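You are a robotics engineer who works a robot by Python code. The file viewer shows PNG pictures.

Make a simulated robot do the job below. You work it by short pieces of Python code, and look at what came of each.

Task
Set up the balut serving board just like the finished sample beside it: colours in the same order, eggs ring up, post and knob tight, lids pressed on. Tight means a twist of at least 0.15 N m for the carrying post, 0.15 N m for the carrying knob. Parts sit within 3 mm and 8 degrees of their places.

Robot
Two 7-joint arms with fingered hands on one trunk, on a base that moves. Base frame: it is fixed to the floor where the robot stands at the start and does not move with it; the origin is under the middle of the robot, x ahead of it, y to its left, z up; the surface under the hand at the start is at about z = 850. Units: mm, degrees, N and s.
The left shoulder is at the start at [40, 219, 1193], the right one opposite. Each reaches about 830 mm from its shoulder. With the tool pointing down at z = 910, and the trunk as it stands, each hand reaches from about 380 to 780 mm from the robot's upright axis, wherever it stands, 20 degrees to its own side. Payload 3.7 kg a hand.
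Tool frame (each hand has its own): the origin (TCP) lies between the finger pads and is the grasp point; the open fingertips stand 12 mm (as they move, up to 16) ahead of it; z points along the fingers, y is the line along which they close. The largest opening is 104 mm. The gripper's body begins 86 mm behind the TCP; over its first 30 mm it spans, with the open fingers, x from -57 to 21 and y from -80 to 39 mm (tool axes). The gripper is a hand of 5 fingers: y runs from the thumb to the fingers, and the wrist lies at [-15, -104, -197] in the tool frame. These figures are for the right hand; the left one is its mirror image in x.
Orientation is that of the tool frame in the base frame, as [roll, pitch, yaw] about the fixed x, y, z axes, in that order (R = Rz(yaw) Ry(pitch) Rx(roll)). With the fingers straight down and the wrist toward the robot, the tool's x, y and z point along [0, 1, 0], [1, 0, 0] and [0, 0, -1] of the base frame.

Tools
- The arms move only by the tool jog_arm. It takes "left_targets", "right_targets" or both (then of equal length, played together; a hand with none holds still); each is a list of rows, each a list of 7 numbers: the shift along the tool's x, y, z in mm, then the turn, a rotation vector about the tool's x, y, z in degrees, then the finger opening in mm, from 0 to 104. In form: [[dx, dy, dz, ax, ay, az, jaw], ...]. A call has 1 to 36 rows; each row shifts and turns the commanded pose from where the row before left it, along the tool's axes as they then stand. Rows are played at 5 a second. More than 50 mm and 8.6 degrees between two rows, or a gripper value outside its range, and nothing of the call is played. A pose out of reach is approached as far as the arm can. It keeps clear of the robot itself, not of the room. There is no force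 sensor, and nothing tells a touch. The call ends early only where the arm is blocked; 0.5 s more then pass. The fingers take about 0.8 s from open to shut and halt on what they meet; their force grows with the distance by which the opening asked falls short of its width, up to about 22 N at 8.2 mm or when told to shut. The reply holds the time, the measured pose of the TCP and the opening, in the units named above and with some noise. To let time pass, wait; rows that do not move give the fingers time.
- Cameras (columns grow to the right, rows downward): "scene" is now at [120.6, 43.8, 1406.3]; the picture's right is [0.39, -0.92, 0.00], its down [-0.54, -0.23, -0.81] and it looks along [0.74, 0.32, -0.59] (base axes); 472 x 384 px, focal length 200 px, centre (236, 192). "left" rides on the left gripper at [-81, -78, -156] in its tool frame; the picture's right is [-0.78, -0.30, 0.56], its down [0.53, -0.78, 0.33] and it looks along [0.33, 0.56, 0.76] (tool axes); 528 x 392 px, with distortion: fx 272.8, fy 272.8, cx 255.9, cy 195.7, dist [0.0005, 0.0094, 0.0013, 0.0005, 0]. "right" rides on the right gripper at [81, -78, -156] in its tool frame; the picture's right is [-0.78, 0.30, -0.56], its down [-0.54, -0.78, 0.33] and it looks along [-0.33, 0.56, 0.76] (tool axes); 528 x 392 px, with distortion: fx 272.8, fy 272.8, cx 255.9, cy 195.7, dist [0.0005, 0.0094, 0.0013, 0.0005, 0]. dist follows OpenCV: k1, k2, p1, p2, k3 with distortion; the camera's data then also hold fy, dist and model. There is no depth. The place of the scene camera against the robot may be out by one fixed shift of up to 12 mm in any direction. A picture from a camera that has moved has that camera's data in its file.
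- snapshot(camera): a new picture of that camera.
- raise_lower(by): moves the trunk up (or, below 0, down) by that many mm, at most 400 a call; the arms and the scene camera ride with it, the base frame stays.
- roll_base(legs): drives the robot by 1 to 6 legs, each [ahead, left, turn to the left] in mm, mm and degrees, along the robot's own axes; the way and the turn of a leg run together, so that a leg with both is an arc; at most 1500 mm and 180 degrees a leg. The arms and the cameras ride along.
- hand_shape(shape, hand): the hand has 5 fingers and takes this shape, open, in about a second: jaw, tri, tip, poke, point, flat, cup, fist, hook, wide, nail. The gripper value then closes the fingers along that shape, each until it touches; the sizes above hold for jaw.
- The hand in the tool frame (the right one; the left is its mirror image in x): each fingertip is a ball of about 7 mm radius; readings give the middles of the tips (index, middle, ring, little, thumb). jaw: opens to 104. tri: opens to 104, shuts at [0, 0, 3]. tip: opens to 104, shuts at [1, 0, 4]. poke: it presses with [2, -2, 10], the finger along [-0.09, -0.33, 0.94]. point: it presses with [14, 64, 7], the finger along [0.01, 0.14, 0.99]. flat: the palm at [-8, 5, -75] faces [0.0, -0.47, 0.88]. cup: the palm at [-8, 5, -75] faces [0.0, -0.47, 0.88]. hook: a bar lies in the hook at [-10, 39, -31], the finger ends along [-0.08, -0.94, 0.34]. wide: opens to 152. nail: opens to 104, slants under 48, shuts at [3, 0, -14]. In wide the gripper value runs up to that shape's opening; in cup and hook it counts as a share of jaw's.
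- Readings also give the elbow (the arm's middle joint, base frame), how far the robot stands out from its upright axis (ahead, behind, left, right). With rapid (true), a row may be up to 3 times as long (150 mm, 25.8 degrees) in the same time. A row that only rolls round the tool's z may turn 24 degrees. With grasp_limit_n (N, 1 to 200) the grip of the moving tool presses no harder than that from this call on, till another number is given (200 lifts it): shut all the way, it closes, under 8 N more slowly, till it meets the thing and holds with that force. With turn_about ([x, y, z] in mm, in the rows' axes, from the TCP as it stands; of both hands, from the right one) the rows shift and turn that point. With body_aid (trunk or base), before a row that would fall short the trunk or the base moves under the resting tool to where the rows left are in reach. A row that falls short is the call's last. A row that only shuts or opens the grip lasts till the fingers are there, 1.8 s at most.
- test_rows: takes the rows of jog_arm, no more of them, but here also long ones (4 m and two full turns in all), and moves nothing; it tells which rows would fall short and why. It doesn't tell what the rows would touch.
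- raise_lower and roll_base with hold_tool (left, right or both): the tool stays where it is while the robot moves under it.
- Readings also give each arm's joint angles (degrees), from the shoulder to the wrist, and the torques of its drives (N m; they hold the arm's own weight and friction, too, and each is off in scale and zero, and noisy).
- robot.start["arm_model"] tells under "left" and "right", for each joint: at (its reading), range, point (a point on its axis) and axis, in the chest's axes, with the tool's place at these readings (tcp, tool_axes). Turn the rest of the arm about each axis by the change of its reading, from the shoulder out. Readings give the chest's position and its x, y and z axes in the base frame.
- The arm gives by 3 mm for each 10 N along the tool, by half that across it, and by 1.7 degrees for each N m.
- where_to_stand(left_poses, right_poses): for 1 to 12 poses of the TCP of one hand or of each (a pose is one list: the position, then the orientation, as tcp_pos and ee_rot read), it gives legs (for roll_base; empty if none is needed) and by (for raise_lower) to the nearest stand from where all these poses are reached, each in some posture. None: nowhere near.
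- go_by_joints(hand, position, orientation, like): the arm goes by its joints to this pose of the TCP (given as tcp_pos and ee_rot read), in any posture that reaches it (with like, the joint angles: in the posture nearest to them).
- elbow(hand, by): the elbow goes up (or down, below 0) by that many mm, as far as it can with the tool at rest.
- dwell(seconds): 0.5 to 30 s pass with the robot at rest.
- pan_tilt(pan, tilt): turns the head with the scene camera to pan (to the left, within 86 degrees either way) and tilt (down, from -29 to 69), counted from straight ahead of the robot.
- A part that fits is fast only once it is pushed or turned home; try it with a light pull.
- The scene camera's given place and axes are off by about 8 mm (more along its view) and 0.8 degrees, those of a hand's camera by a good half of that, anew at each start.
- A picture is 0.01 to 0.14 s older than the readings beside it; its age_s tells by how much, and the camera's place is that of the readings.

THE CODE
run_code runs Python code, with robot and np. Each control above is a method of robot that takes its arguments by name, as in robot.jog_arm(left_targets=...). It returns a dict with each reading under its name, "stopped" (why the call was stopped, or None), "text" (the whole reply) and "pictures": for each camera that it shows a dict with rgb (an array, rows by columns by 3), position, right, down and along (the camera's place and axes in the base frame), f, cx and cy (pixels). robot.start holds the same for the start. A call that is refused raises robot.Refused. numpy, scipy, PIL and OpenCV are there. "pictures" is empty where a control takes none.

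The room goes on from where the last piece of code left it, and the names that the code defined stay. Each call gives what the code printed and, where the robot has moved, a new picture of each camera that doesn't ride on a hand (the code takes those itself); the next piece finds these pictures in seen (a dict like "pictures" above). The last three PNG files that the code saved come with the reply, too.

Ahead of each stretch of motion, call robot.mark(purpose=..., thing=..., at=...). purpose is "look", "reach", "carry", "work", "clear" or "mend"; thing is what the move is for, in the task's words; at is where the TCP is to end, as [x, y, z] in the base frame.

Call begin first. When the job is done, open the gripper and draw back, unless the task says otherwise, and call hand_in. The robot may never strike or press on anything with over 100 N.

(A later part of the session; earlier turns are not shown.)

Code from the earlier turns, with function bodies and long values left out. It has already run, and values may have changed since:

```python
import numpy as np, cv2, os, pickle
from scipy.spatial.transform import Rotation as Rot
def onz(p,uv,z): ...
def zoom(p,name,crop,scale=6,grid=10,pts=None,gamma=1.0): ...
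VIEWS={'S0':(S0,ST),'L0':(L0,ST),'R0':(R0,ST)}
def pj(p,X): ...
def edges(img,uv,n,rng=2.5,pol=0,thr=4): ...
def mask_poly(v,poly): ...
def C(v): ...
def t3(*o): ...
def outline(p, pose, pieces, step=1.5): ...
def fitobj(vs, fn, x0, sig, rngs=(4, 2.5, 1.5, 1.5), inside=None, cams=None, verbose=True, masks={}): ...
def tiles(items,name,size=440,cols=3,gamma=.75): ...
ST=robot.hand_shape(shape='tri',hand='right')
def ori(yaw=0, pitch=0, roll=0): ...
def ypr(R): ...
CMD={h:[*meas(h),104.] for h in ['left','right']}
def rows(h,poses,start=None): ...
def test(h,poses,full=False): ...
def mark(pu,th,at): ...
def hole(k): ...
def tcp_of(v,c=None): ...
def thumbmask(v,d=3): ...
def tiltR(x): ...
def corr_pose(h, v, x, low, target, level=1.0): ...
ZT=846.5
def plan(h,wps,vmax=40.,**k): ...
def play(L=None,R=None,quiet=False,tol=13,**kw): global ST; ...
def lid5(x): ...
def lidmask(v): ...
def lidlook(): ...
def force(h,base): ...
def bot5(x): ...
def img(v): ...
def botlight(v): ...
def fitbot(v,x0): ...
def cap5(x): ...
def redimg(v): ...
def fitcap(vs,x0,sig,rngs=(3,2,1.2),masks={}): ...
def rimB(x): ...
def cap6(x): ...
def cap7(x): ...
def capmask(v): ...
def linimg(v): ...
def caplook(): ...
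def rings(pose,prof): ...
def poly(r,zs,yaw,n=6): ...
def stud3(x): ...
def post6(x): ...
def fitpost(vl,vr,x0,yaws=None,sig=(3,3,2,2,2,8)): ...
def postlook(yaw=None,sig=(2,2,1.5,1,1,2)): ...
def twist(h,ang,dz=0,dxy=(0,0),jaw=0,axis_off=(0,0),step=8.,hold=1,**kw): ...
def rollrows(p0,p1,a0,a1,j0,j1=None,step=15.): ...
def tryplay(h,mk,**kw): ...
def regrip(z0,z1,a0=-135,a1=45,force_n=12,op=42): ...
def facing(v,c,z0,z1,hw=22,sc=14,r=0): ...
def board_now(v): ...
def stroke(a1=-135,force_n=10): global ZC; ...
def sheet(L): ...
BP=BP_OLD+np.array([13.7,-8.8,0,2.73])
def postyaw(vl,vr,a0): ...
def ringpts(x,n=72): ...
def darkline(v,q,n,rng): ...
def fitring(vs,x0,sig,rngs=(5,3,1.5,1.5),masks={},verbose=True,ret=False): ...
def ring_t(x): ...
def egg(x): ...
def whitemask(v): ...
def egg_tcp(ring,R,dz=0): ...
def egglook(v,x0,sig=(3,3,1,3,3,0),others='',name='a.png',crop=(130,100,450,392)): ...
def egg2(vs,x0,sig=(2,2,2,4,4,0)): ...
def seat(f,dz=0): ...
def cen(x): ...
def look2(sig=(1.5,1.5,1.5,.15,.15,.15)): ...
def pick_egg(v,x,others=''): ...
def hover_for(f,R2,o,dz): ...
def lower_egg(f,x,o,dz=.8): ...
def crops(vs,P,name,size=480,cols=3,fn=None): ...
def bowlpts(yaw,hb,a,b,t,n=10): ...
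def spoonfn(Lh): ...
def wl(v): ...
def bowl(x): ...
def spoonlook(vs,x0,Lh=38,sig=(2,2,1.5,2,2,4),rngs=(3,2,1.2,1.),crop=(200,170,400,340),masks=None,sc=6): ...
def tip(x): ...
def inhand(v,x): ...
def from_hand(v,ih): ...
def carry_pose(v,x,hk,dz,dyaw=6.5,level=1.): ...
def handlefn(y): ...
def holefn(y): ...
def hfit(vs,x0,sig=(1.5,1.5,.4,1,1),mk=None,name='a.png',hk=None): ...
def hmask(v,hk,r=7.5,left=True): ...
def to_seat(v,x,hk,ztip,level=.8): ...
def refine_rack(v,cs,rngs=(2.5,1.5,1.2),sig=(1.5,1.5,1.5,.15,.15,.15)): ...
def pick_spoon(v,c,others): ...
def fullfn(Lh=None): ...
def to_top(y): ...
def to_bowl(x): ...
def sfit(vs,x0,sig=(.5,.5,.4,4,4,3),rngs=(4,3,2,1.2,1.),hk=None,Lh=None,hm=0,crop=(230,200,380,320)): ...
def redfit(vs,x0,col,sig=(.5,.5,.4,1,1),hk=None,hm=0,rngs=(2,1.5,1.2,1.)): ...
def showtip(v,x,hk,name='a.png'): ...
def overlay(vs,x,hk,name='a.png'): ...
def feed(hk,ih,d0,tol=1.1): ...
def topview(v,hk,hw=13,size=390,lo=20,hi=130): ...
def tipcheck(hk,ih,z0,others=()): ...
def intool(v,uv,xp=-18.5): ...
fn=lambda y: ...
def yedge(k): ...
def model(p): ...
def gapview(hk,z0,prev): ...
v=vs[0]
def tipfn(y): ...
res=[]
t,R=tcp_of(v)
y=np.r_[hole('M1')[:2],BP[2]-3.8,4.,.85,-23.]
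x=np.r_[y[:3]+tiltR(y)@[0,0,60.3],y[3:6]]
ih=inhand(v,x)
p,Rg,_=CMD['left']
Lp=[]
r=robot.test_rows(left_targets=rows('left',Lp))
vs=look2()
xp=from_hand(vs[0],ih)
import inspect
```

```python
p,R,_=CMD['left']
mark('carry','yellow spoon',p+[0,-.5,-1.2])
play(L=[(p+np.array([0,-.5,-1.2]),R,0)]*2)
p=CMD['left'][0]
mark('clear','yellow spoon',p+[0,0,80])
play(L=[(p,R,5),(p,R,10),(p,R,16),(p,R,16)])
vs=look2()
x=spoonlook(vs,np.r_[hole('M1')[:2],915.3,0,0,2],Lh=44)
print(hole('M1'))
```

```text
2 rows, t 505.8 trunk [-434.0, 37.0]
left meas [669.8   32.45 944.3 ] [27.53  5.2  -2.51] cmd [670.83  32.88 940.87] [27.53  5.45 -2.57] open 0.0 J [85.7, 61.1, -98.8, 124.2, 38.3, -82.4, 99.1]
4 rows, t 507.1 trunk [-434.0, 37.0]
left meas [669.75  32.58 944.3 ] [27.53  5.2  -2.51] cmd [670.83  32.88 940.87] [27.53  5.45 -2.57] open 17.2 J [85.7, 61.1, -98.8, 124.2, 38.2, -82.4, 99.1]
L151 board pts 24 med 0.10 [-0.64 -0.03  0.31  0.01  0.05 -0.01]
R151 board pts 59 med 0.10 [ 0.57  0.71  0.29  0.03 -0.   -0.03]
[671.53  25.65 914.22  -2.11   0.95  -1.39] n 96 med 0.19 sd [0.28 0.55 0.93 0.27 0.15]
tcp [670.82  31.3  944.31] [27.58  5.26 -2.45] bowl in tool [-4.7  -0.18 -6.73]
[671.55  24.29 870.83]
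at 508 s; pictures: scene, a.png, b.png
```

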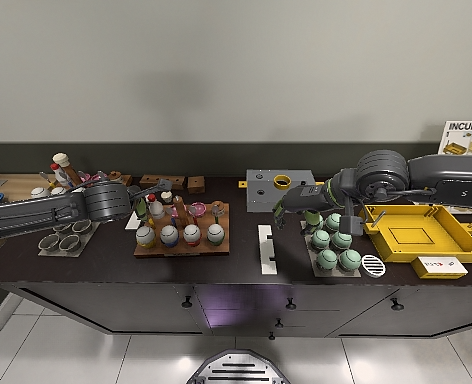

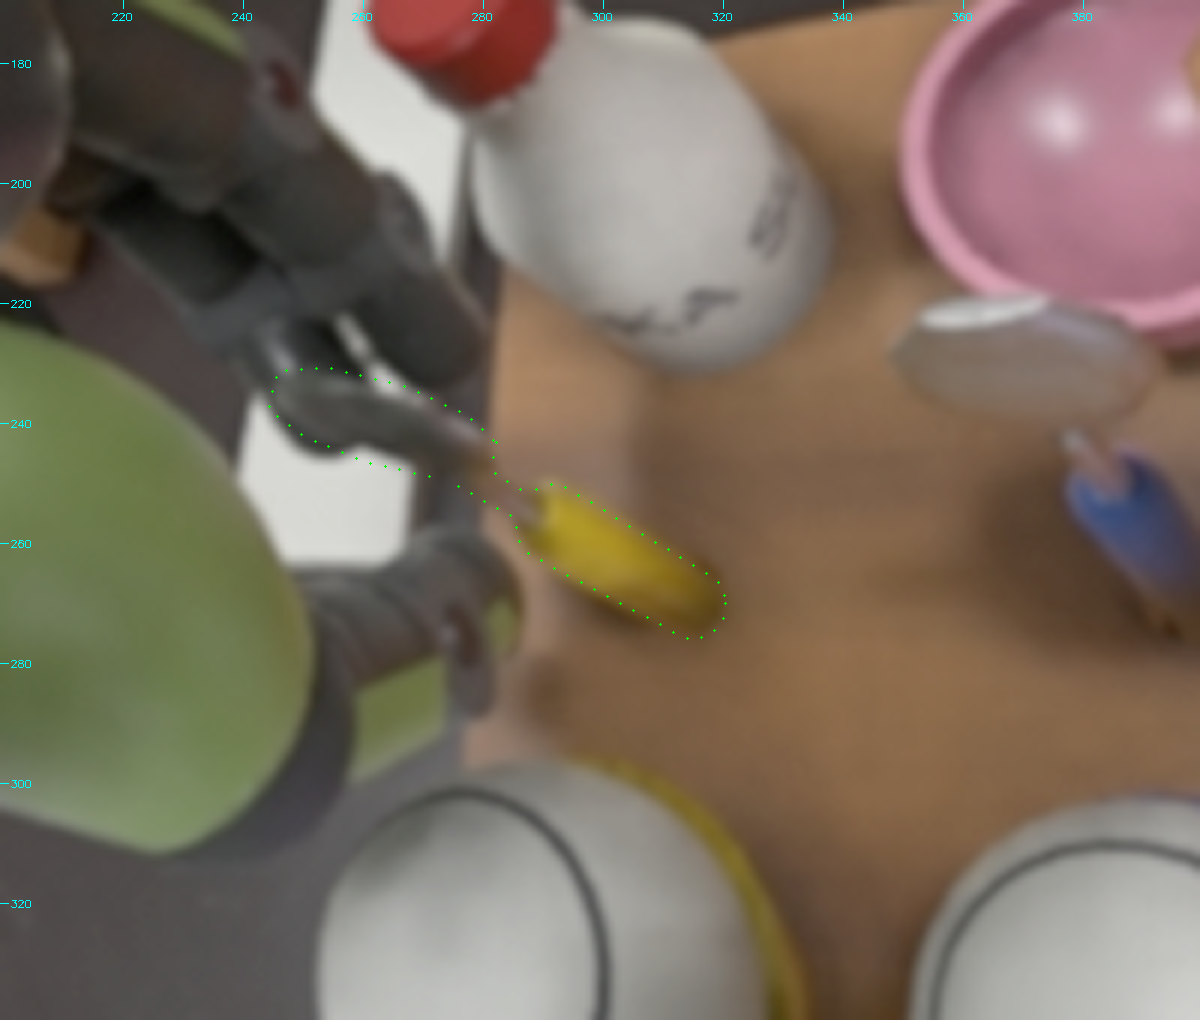

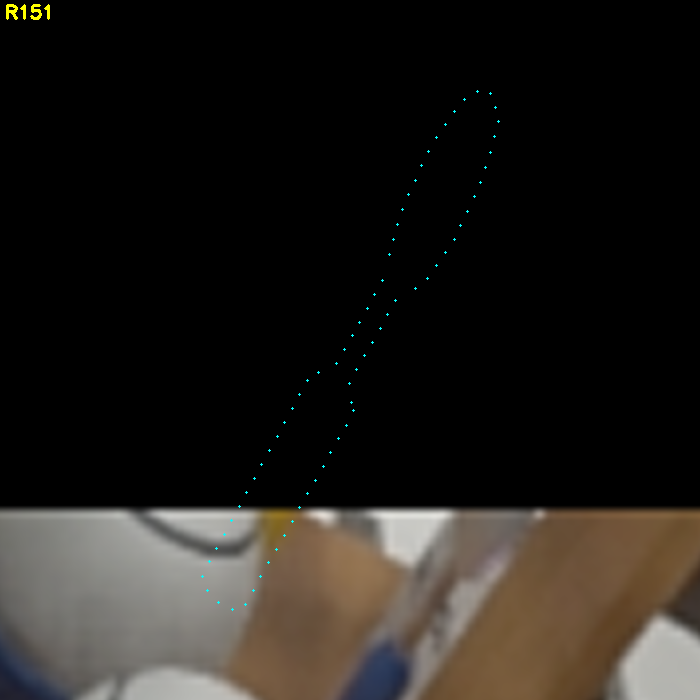

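```python
KP=np.array([816,23,865.])
vs_k=[]
for v in VIEWS:
    try:
        c=C(v);u=pj(c,KP[None])[0];H,W=VIEWS[v][0]['rgb'].shape[:2]
        d=np.linalg.norm(np.array(c[0] if not isinstance(c,dict) else c['position'])-KP) if True else 0
    except Exception as e:
        print(v,e);break
    if 20<u[0]<W-20 and 20<u[1]<H-20: vs_k.append((v,round(d),u.round().tolist()))
print(vs_k)
```

```text
[('S0', 878, [234.0, 198.0]), ('L0', 587, [263.0, 133.0]), ('S1', 768, [232.0, 185.0]), ('L1', 563, [429.0, 41.0]), ('R1', 476, [139.0, 209.0]), ('S2', 768, [232.0, 185.0]), ('L2', 563, [430.0, 41.0]), ('R2', 476, [139.0, 209.0]), ('S3', 768, [232.0, 185.0]), ('S4', 768, [232.0, 185.0]), ('S5', 770, [232.0, 185.0]), ('R5', 381, [325.0, 153.0]), ('L5', 563, [430.0, 41.0]), ('R6', 374, [328.0, 154.0]), ('R7', 366, [337.0, 150.0]), ('S8', 768, [232.0, 184.0]), ('R8', 418, [355.0, 216.0]), ('R9', 377, [239.0, 55.0]), ('R10', 370, [239.0, 53.0]), ('R11', 362, [245.0, 46.0]), ('R13', 305, [109.0, 27.0]), ('R14', 298, [112.0, 31.0]), ('R15', 299, [110.0, 26.0]), ('R18', 275, [234.0, 136.0]), ('R19', 260, [251.0, 119.0]), ('R20', 258, [252.0, 118.0]), ('S21', 769, [232.0, 185.0]), ('L21', 564, [429.0, 41.0]), ('R22', 258, [253.0, 119.0]), ('R23', 262, [251.0, 118.0]), ('S24', 773, [166.0, 195.0]), ('L24', 495, [314.0, 156.0]), ('R27', 286, [202.0, 88.0]), ('R28', 282, [206.0, 83.0]), ('S29', 772, [166.0, 194.0]), ('R31', 399, [205.0, 21.0]), ('S34', 774, [166.0, 195.0]), ('R35', 381, [297.0, 125.0]), ('R36', 376, [300.0, 122.0]), ('R37', 368, [308.0, 116.0]), ('S38', 771, [166.0, 194.0]), ('R40', 333, [131.0, 60.0]), ('R41', 324, [133.0, 49.0]), ('R42', 319, [136.0, 43.0]), ('R43', 319, [135.0, 45.0]), ('R44', 322, [136.0, 46.0]), ('S45', 772, [166.0, 194.0]), ('L47', 302, [281.0, 180.0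]), ('L48', 288, [274.0, 173.0]), ('L49', 276, [265.0, 167.0]), ('S52', 775, [166.0, 195.0]), ('L52', 340, [301.0, 195.0]), ('L53', 321, [293.0, 190.0]), ('L54', 322, [294.0, 187.0]), ('L55', 314, [289.0, 185.0]), ('L56', 313, [289.0, 185.0]), ('L57', 314, [290.0, 184.0]), ('S58', 774, [166.0, 195.0]), ('S60', 773, [166.0, 195.0]), ('L60', 398, [311.0, 148.0]), ('L61', 387, [307.0, 142.0]), ('L62', 384, [305.0, 140.0]), ('L63', 406, [233.0, 202.0]), ('L66', 380, [301.0, 138.0]), ('S70', 779, [167.0, 196.0]), ('S71', 777, [166.0, 196.0]), ('S72', 777, [166.0, 196.0]), ('S73', 775, [166.0, 195.0]), ('S74', 775, [166.0, 195.0]), ('S75', 775, [166.0, 195.0]), ('S77', 777, [166.0, 196.0]), ('L78', 447, [250.0, 58.0]), ('L79', 423, [223.0, 34.0]), ('L80', 423, [223.0, 35.0]), ('L84', 380, [369.0, 23.0]), ('R87', 607, [286.0, 46.0]), ('R88', 607, [286.0, 46.0]), ('L89', 501, [215.0, 72.0]), ('R89', 607, [287.0, 47.0]), ('L90', 483, [193.0, 52.0]), ('L91', 483, [193.0, 51.0]), ('L92', 371, [274.0, 108.0]), ('R92', 608, [286.0, 47.0]), ('L93', 355, [261.0, 96.0]), ('R93', 608, [286.0, 47.0]), ('L97', 363, [269.0, 112.0]), ('R97', 607, [287.0, 47.0]), ('L98', 348, [259.0, 102.0]), ('R98', 608, [286.0, 47.0]), ('L99', 284, [452.0, 344.0]), ('R99', 607, [287.0, 47.0]), ('L100', 241, [446.0, 341.0]), ('R100', 607, [286.0, 47.0]), ('L101', 241, [446.0, 341.0]), ('R101', 607, [287.0, 47.0]), ('L102', 283, [448.0, 338.0]), ('R102', 607, [286.0, 47.0]), ('L103', 453, [186.0, 249.0]), ('R103', 608, [286.0, 46.0]), ('L104', 441, [180.0, 245.0]), ('R104', 608, [286.0, 46.0]), ('L105', 437, [177.0, 243.0]), ('R105', 608, [286.0, 46.0]), ('L106', 436, [175.0, 242.0]), ('R106', 608, [286.0, 46.0]), ('L107', 433, [174.0, 242.0]), ('R107', 608, [286.0, 46.0]), ('R109', 608, [286.0, 47.0]), ('L113',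 439, [296.0, 205.0]), ('R113', 608, [286.0, 46.0]), ('L114', 411, [278.0, 202.0]), ('R114', 608, [286.0, 46.0]), ('L115', 407, [271.0, 201.0]), ('R115', 608, [286.0, 46.0]), ('L116', 401, [265.0, 201.0]), ('R116', 608, [286.0, 46.0]), ('L117', 403, [265.0, 202.0]), ('R117', 608, [286.0, 46.0]), ('L118', 295, [386.0, 365.0]), ('R118', 608, [286.0, 47.0]), ('L119', 253, [380.0, 369.0]), ('L120', 294, [385.0, 362.0]), ('R120', 608, [286.0, 47.0]), ('L121', 406, [253.0, 209.0]), ('R121', 607, [286.0, 47.0]), ('L122', 380, [237.0, 202.0]), ('R122', 607, [286.0, 47.0]), ('L123', 378, [239.0, 200.0]), ('R123', 607, [286.0, 47.0]), ('L124', 375, [237.0, 200.0]), ('R124', 608, [286.0, 47.0]), ('L125', 377, [237.0, 199.0]), ('R125', 608, [287.0, 47.0]), ('L126', 375, [237.0, 199.0]), ('R126', 608, [286.0, 47.0]), ('L127', 377, [236.0, 198.0]), ('R127', 607, [286.0, 47.0]), ('L128', 376, [235.0, 199.0]), ('R128', 608, [286.0, 47.0]), ('S129', 775, [166.0, 195.0]), ('L130', 382, [239.0, 200.0]), ('R130', 607, [286.0, 47.0]), ('L131', 375, [238.0, 199.0]), ('R131', 607, [286.0, 47.0]), ('L132', 376, [239.0, 198.0]), ('R132', 607, [286.0, 47.0]), ('L133', 371, [237.0, 197.0]), ('R133', 607, [286.0, 47.0]), ('L134', 367, [234.0, 196.0]), ('R134', 608, [286.0, 47.0]), ('L135', 364, [233.0, 193.0]), ('R135', 607, [286.0, 47.0]), ('R136', 608, [286.0, 47.0]), ('L138', 320, [368.0, 268.0]), ('R138', 607, [286.0, 47.0]), ('L139', 371, [294.0, 176.0]), ('R139', 607, [286.0, 47.0]), ('L140', 362, [289.0, 170.0]), ('R140', 607, [286.0, 47.0]), ('L141', 360, [289.0, 171.0]), ('R141', 607, [286.0, 47.0]), ('L142', 357, [287.0, 169.0]), ('R142', 608, [286.0, 47.0]), ('L143', 347, [282.0, 165.0]), ('R143', 607, [286.0, 47.0]), ('S144', 775, [166.0, 195.0]), ('L145', 350, [283.0, 166.0]), ('R145',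 607, [286.0, 47.0]), ('S146', 775, [166.0, 195.0]), ('L147', 348, [284.0, 167.0]), ('R147', 607, [286.0, 47.0]), ('L148', 347, [282.0, 167.0]), ('R148', 607, [286.0, 47.0]), ('L149', 344, [281.0, 165.0]), ('R149', 607, [286.0, 47.0]), ('L150', 320, [328.0, 141.0]), ('R150', 607, [286.0, 47.0]), ('L151', 319, [326.0, 139.0]), ('R151', 607, [286.0, 47.0])]
at 508 s; pictures: none, as the robot has not moved
```

```python
KV=['L47','L49','L100','L119','L138','L151','R18','R20','R27','R35','L104','R151']
crops(KV,KP,'a.png')
```

```text
at 508 s; pictures: a.png
```

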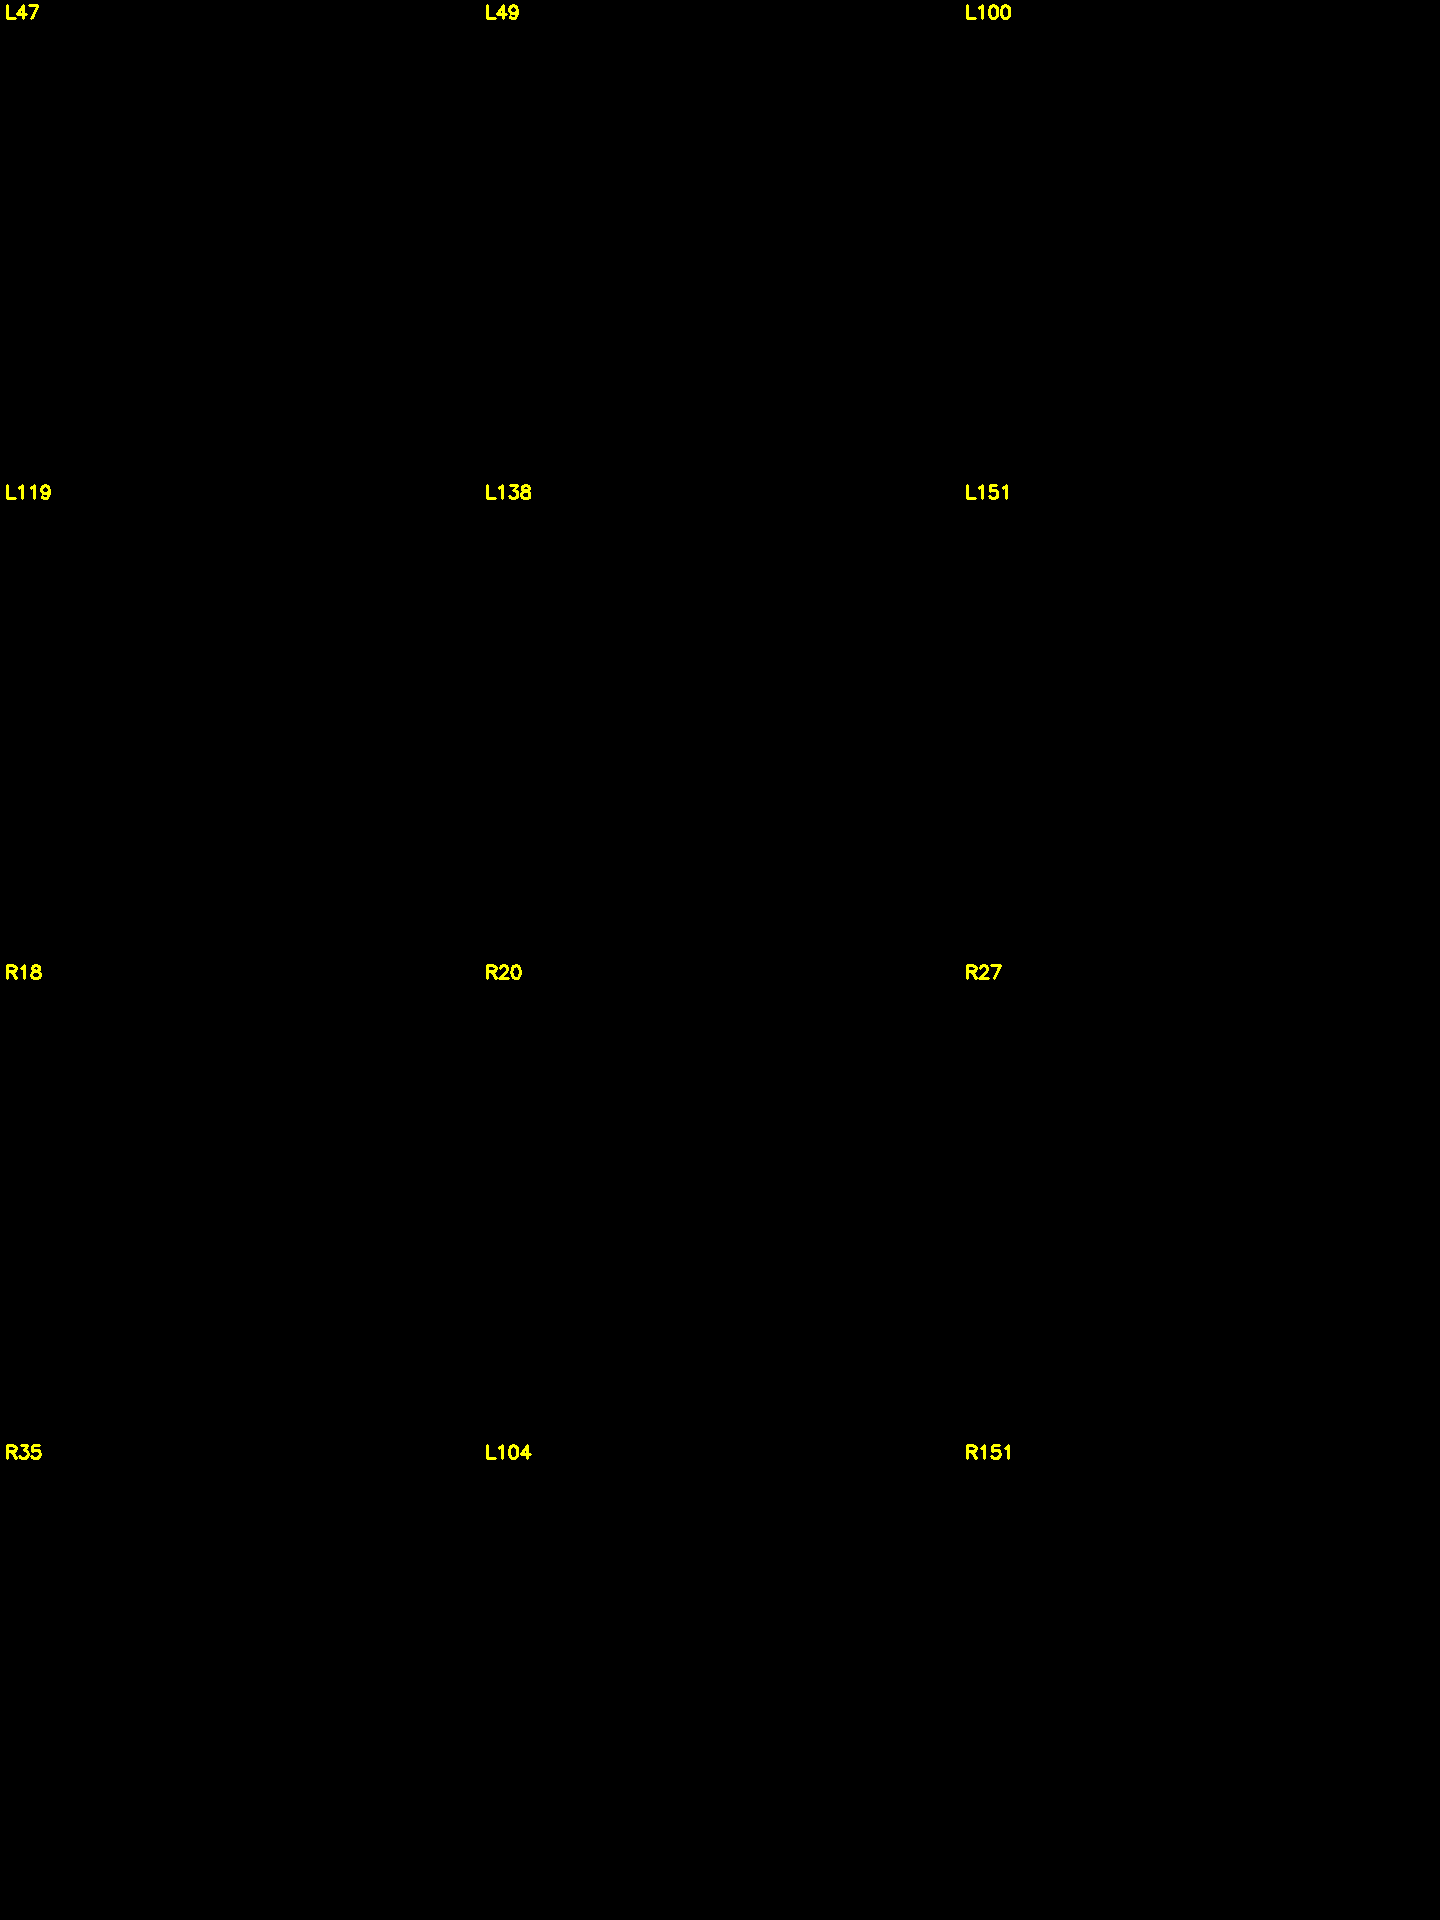

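```python
BOXK=rings(np.array([816,23,ZT]),[(30,0),(30,36)])
crops(KV,BOXK,'a.png',size=420,cols=4)
```

```text
at 508 s; pictures: a.png
```

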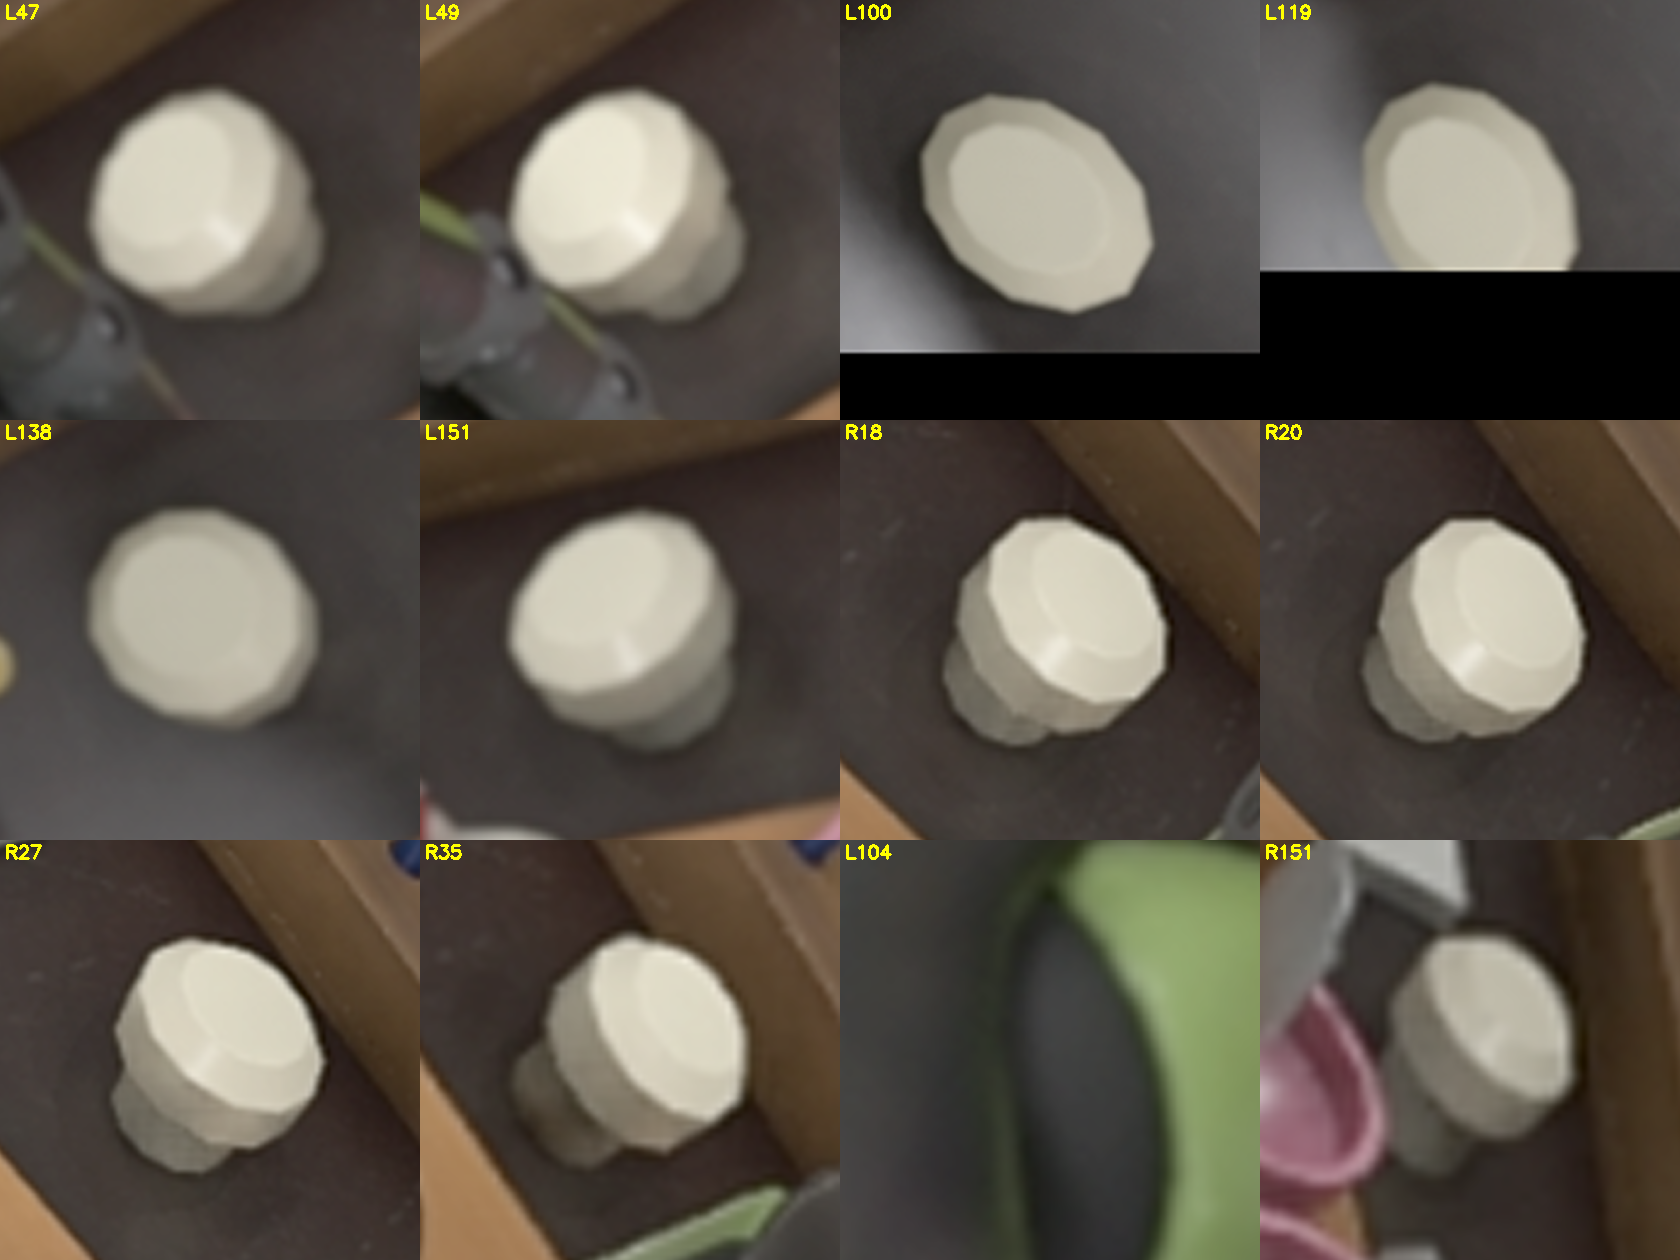

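```python
KV2=['L47','L100','L138','L151','R18','R20','R27','R35']
def knobfn(n):
    def fn(x):
        yaw,r,z1,z2,rt,H,rn=x[5:12]
        return x[:5],[(np.vstack([poly(r,[z1,z2],yaw,n),poly(rt,[H],yaw,24)]),False),([(rn,0),(rn,z1)],False)]
    return fn
res={}
for n in (10,12):
    for y0 in np.arange(0,360/n,9):
        x=fitobj(KV2,knobfn(n),[816,23,ZT,0,0,y0,19.5,17,28,13,32,12],(3,3,1,0,0,10,2,3,3,2,3,2),rngs=(4,2.5,1.5,1.))
        res[(n,y0)]=x
```

```text
[815.87  22.9  844.93   0.     0.    -8.13  18.95  17.62  29.92  12.48  36.17  12.69] n 617 med 0.20 sd [0.05 0.03 0.15 0.47 0.04]
[816.13  23.   844.59   0.     0.    10.68  18.71  17.5   30.17  13.23  35.7   12.68] n 601 med 0.21 sd [0.05 0.03 0.15 0.61 0.05]
[815.89  22.97 844.9    0.     0.    10.69  18.72  17.21  30.23  12.78  35.97  12.7 ] n 594 med 0.21 sd [0.04 0.03 0.15 0.45 0.04]
[815.92  22.91 844.86   0.     0.    29.97  18.96  17.71  29.92  12.55  36.14  12.68] n 616 med 0.21 sd [0.05 0.03 0.15 0.44 0.04]
[815.98  22.97 844.79   0.     0.   -13.35  18.86  17.67  30.06  12.69  36.09  12.69] n 627 med 0.19 sd [0.04 0.03 0.15 0.46 0.04]
[815.91  22.94 844.86   0.     0.    10.96  18.99  18.06  29.83  12.6   36.15  12.68] n 626 med 0.16 sd [0.04 0.02 0.15 0.47 0.04]
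[815.86  22.96 844.89   0.     0.    16.95  18.84  17.76  30.21  13.    32.    12.67] n 630 med 0.21 sd [0.04 0.03 0.15 0.59 0.04]
[815.9   22.9  844.91   0.     0.    37.37  18.84  17.76  29.79  12.88  35.86  12.7 ] n 622 med 0.21 sd [0.05 0.03 0.15 0.53 0.04]
at 508 s; pictures: none, as the robot has not moved
```

```python
xk=fitobj(KV2,knobfn(12),[815.9,22.9,844.9,0,0,9,19,18,29.8,12.6,36,12.7],(3,3,1,0,0,10,2,3,3,2,3,2),rngs=(2,1.5,1.,1.))
tiles([(v,*knobfn(12)(xk)) for v in KV2],'a.png',size=420,cols=4)
zoom(VIEWS['L138'][0],'b.png',(0,0,528,392),3,grid=50,gamma=.7)
zoom(VIEWS['L151'][0],'c.png',(0,0,528,392),3,grid=50,gamma=.7)
```

```text
[815.96  22.93 844.75   0.     0.    11.39  18.99  18.14  29.86  12.51  36.3   12.66] n 610 med 0.14 sd [0.04 0.02 0.15 0.51 0.04]
at 508 s; pictures: a.png, b.png, c.png
```

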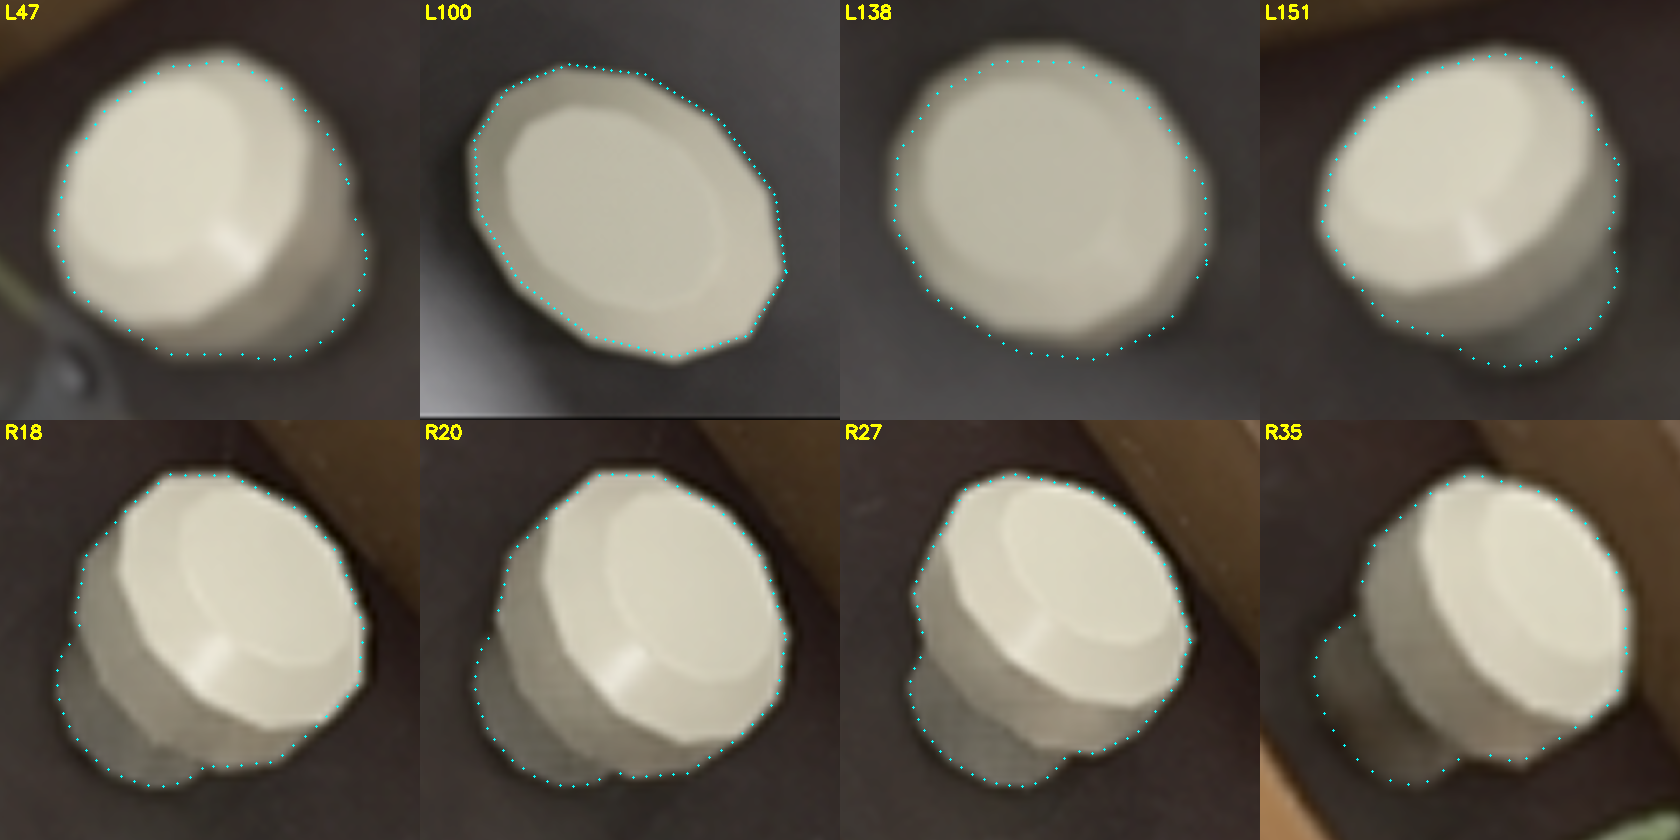

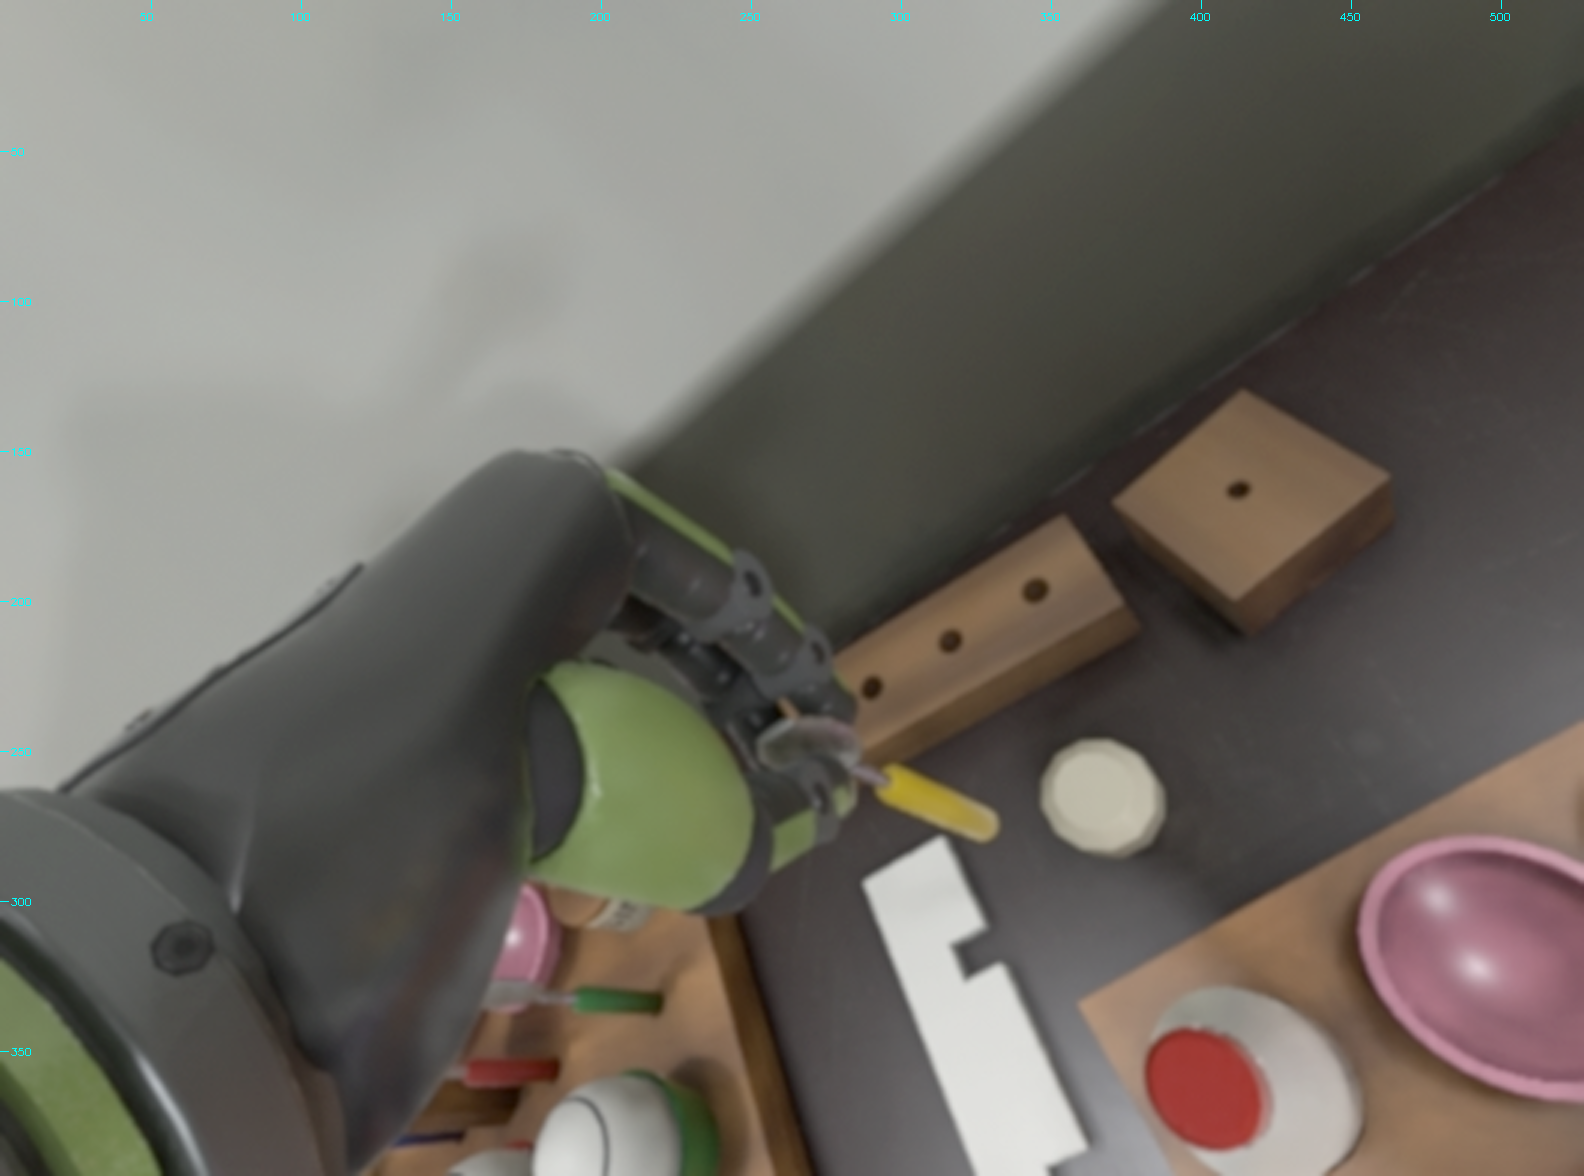

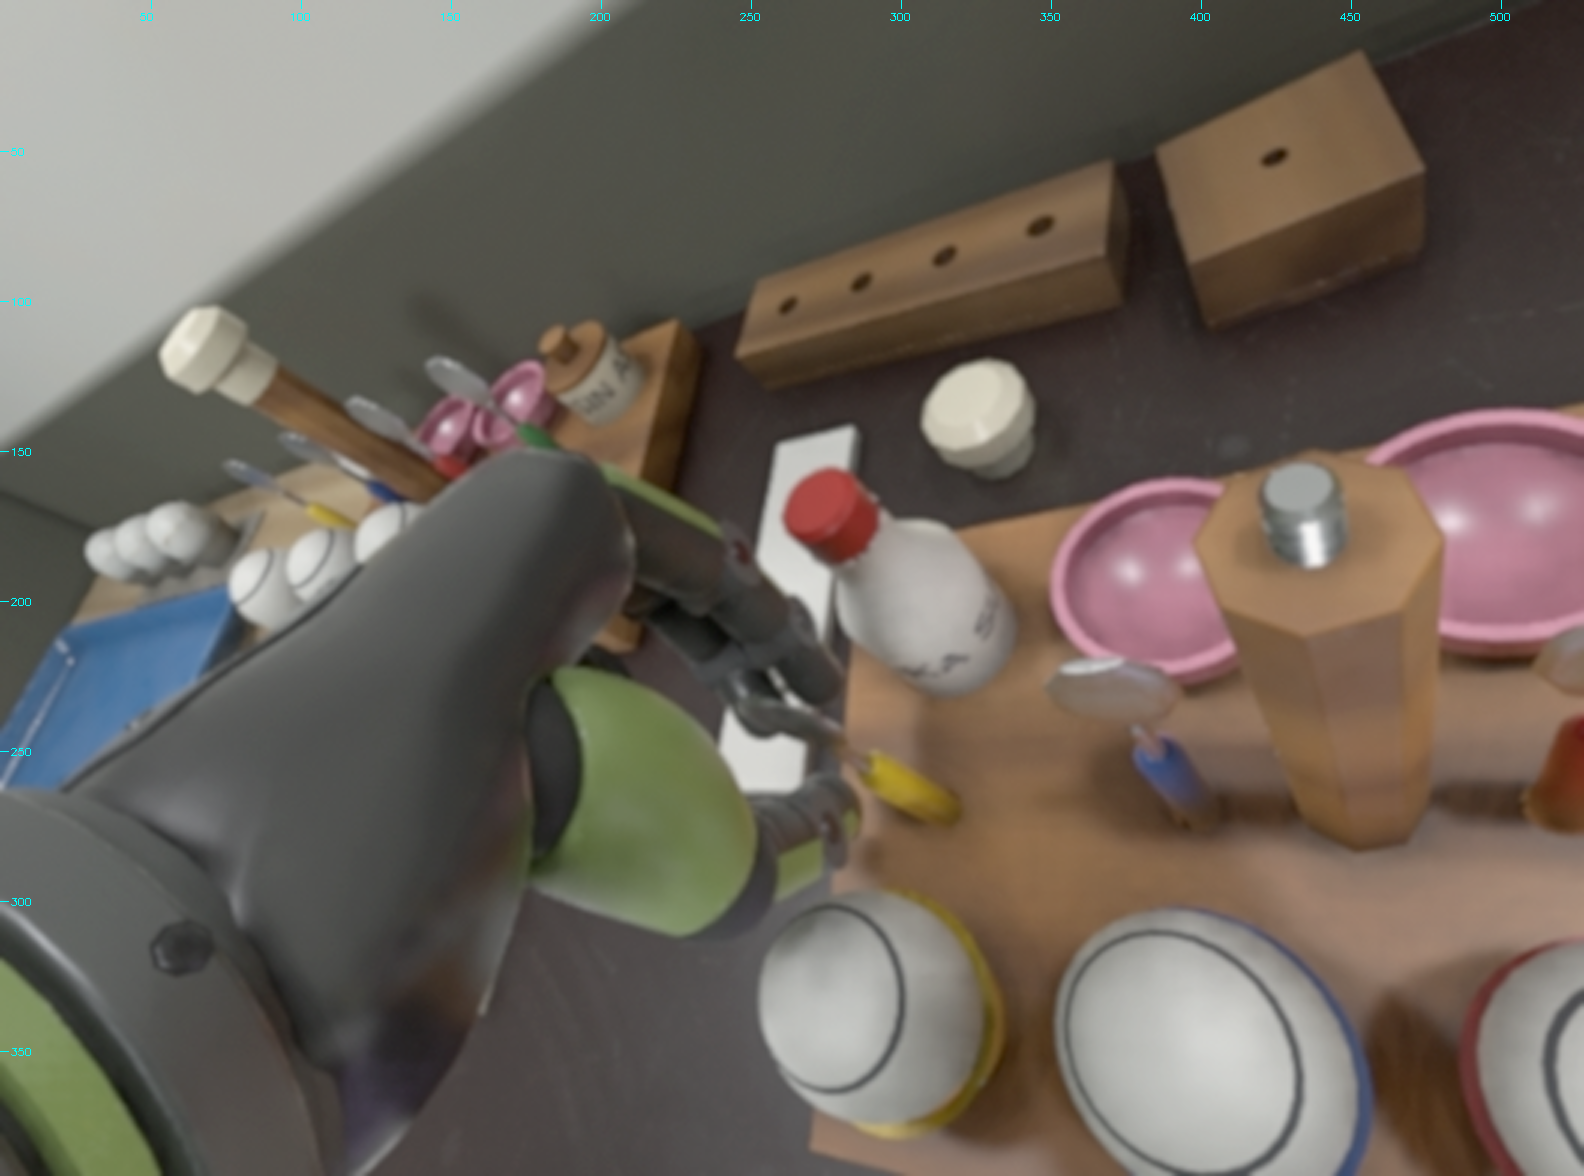

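```python
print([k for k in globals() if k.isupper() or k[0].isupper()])
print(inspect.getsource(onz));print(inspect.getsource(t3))
print('sample knob',onz(C('L151'),np.array([[66,117.]]),1015) if True else 0)
print('bottle',hole('B1'))
print('rack front', onz(C('L151'),np.array([[245.5,118.5],[369,84.5]]),876))
print('wall', onz(C('L151'),np.array([[480,11.],[235,107.]]),ZT))
print({k:ST[k] for k in ST if k.startswith('left') or 'chest' in k})
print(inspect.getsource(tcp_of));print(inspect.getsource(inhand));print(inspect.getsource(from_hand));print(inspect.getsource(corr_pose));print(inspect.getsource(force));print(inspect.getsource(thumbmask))
```

```text
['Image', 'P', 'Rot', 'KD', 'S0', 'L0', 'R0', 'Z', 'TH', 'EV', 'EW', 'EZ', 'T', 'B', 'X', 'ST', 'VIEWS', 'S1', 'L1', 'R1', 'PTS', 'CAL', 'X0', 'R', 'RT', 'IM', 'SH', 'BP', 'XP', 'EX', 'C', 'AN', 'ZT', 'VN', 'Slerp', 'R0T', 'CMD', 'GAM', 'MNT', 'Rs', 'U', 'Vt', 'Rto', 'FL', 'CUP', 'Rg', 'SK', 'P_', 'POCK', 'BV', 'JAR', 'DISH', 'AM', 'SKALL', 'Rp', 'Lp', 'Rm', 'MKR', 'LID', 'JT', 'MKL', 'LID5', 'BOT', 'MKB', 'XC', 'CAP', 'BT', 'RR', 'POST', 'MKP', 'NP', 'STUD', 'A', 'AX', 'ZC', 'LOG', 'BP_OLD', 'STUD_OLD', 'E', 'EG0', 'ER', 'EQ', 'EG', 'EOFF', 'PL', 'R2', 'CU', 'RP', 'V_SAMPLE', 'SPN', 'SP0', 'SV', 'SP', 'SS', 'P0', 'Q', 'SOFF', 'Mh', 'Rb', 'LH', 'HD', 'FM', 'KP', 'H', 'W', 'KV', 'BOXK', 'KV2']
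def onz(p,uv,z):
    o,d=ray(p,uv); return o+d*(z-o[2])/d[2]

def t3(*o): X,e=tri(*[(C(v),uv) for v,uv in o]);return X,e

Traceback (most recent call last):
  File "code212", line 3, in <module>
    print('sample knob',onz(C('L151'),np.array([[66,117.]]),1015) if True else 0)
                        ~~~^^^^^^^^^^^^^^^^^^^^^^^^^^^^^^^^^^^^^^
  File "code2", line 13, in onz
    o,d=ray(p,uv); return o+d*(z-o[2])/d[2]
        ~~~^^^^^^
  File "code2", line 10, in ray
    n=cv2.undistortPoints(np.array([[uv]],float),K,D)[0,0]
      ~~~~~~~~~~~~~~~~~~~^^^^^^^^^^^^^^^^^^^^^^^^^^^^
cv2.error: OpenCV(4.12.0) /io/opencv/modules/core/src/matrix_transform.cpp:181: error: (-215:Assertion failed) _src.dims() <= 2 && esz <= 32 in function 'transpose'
at 508 s; pictures: none, as the robot has not moved
```

```python
c=C('L151')
print('sample knob',onz(c,(66,117.),1018))
print('bottle',hole('B1'))
print('rack front', onz(c,(245.5,118.5),876),onz(c,(369,84.5),876))
print('wall', onz(c,(480,11.),ZT),onz(c,(235,107.),ZT))
print({k:ST[k] for k in ST if k.startswith('left') or 'chest' in k})
```

```text
sample knob [ 842.77  351.91 1018.  ]
bottle [727.49  26.54 870.83]
rack front [879.33 141.51 876.  ] [865.8  -25.44 876.  ]
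wall [ 949.34 -127.94  846.5 ] [949.96 201.09 846.5 ]
{'left_tcp_pos': [606.3, 286.4, 944.3], 'left_ee_rot': [174.8, 2.5, 139.8], 'left_opening': 17.2, 'left_shape': 'tri', 'left_fingertips': [[-7.7, 14.9, 3.3], [8.0, 15.9, 4.3], [24.7, -6.7, -55.6], [36.1, -8.1, -61.9], [-0.8, -14.6, 1.8]], 'left_joint angles': [85.7, 61.1, -98.8, 124.2, 38.2, -82.4, 99.1], 'left_joint torques': [8.34, 0.94, 4.61, 0.51, -0.66, -0.11, 0.01], 'left_elbow': [281.6, 383.2, 1181.9], "left joints allow a turn about the tool's z of": [240.0, -90.0], 'chest position': [273.9, -147.4, 1197.6], 'chest axes': [[0.9249, 0.3801, -0.0019], [-0.3801, 0.9249, -0.0002], [0.0017, 0.0009, 1.0]]}
at 508 s; pictures: none, as the robot has not moved
```

```python
for yw in (-49,-63.6,-78.6,-93.6):
    print(yw);test('left',[([672,33,1030],ori(20)),([816,23,1030],ori(yw)),([816,23,930],ori(yw)),([816,23,873],ori(yw))])
```

```text
-49
left every row is in reach
left fingertips at the last pose, as now bent (base frame): [[755.0, 318.0, 872.0], [762.0, 332.0, 872.0], [750.0, 357.0, 932.0], [754.0, 368.0, 938.0], [731.0, 339.0, 874.0]]
-63.6
left every row is in reach
left fingertips at the last pose, as now bent (base frame): [[751.0, 316.0, 872.0], [762.0, 328.0, 872.0], [757.0, 355.0, 932.0], [763.0, 364.0, 938.0], [733.0, 342.0, 874.0]]
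-78.6
left every row is in reach
left fingertips at the last pose, as now bent (base frame): [[747.0, 315.0, 872.0], [760.0, 324.0, 872.0], [762.0, 352.0, 932.0], [771.0, 359.0, 938.0], [736.0, 345.0, 874.0]]
-93.6
left left hand would fall short: row 2, 3, 4 (row 2: the arm is stretched; short by 5.0 mm and 3.0 degrees; no clear posture reaches the last pose from here; it does with the base 100.0 mm ahead and 0.0 to the left; it does with the tool turned by [27.0, -13.0, 0.0] degrees about the base axes; with body_aid the robot looks for a place from which the rows are in reach)
left fingertips at the last pose, as now bent (base frame): [[743.0, 315.0, 872.0], [758.0, 320.0, 872.0], [767.0, 346.0, 932.0], [777.0, 351.0, 938.0], [740.0, 347.0, 874.0]]
at 508 s; pictures: scene
```

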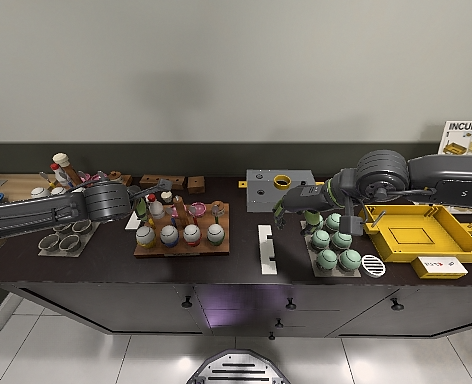

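```python
p,R,_=CMD['left']
Lp=plan('left',[(p+[0,0,62],R,16,22),([690,32,1032],ori(8,3,0),24),([795,25,1030],ori(-50),56),([818,23.5,975],ori(-63.6),56),([818,23.5,918],ori(-63.6),56,25)],rad=25)
for q in Lp: print(q[0],ypr(q[1]),round(q[2]))
print(robot.test_rows(left_targets=rows('left',Lp))['text'][:300])
```

```text
[670.83  32.88 948.55] [27.53  5.45 -2.57] 16
[670.83  32.88 967.19] [27.53  5.45 -2.57] 16
[671.21  32.86 988.09] [27.53  5.45 -2.57] 16
[ 674.26   32.72 1005.  ] [25.05  5.19 -2.2 ] 17
[ 680.4    32.44 1017.41] [17.76  4.33 -1.18] 20
[ 688.39   32.04 1026.73] [10.49  3.36 -0.28] 23
[ 699.     31.39 1031.27] [3.19 2.77 0.12] 27
[ 711.94   30.54 1031.58] [-4.13  2.4   0.25] 31
[ 725.19   29.65 1031.33] [-11.45   2.01   0.35] 35
[ 738.44   28.77 1031.08] [-18.77   1.62   0.39] 39
[ 751.69   27.89 1030.83] [-26.08   1.23   0.38] 43
[ 764.93   27.   1030.57] [-33.4    0.84   0.32] 47
[ 778.18   26.12 1030.32] [-40.71   0.46   0.21] 51
[ 790.64   25.29 1026.75] [-48.03   0.09   0.05] 55
[ 802.34   24.52 1011.97] [-54.38  -0.     0.  ] 56
[813.33  23.8  983.84] [-61.37  -0.     0.  ] 56
[817.63  23.52 959.71] [-63.6  -0.    0. ] 56
[818.    23.5  937.94] [-63.6  -0.    0. ] 56
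[818.    23.5  923.97] [-63.6  -0.    0. ] 56
[818.   23.5 918. ] [-63.6  -0.    0. ] 56
every row is in reach
left fingertips at the last pose, as now bent (base frame): [[753.0, 317.0, 917.0], [764.0, 329.0, 917.0], [758.0, 357.0, 977.0], [765.0, 365.0, 983.0], [735.0, 343.0, 919.0]]
at 508 s; pictures: scene
```

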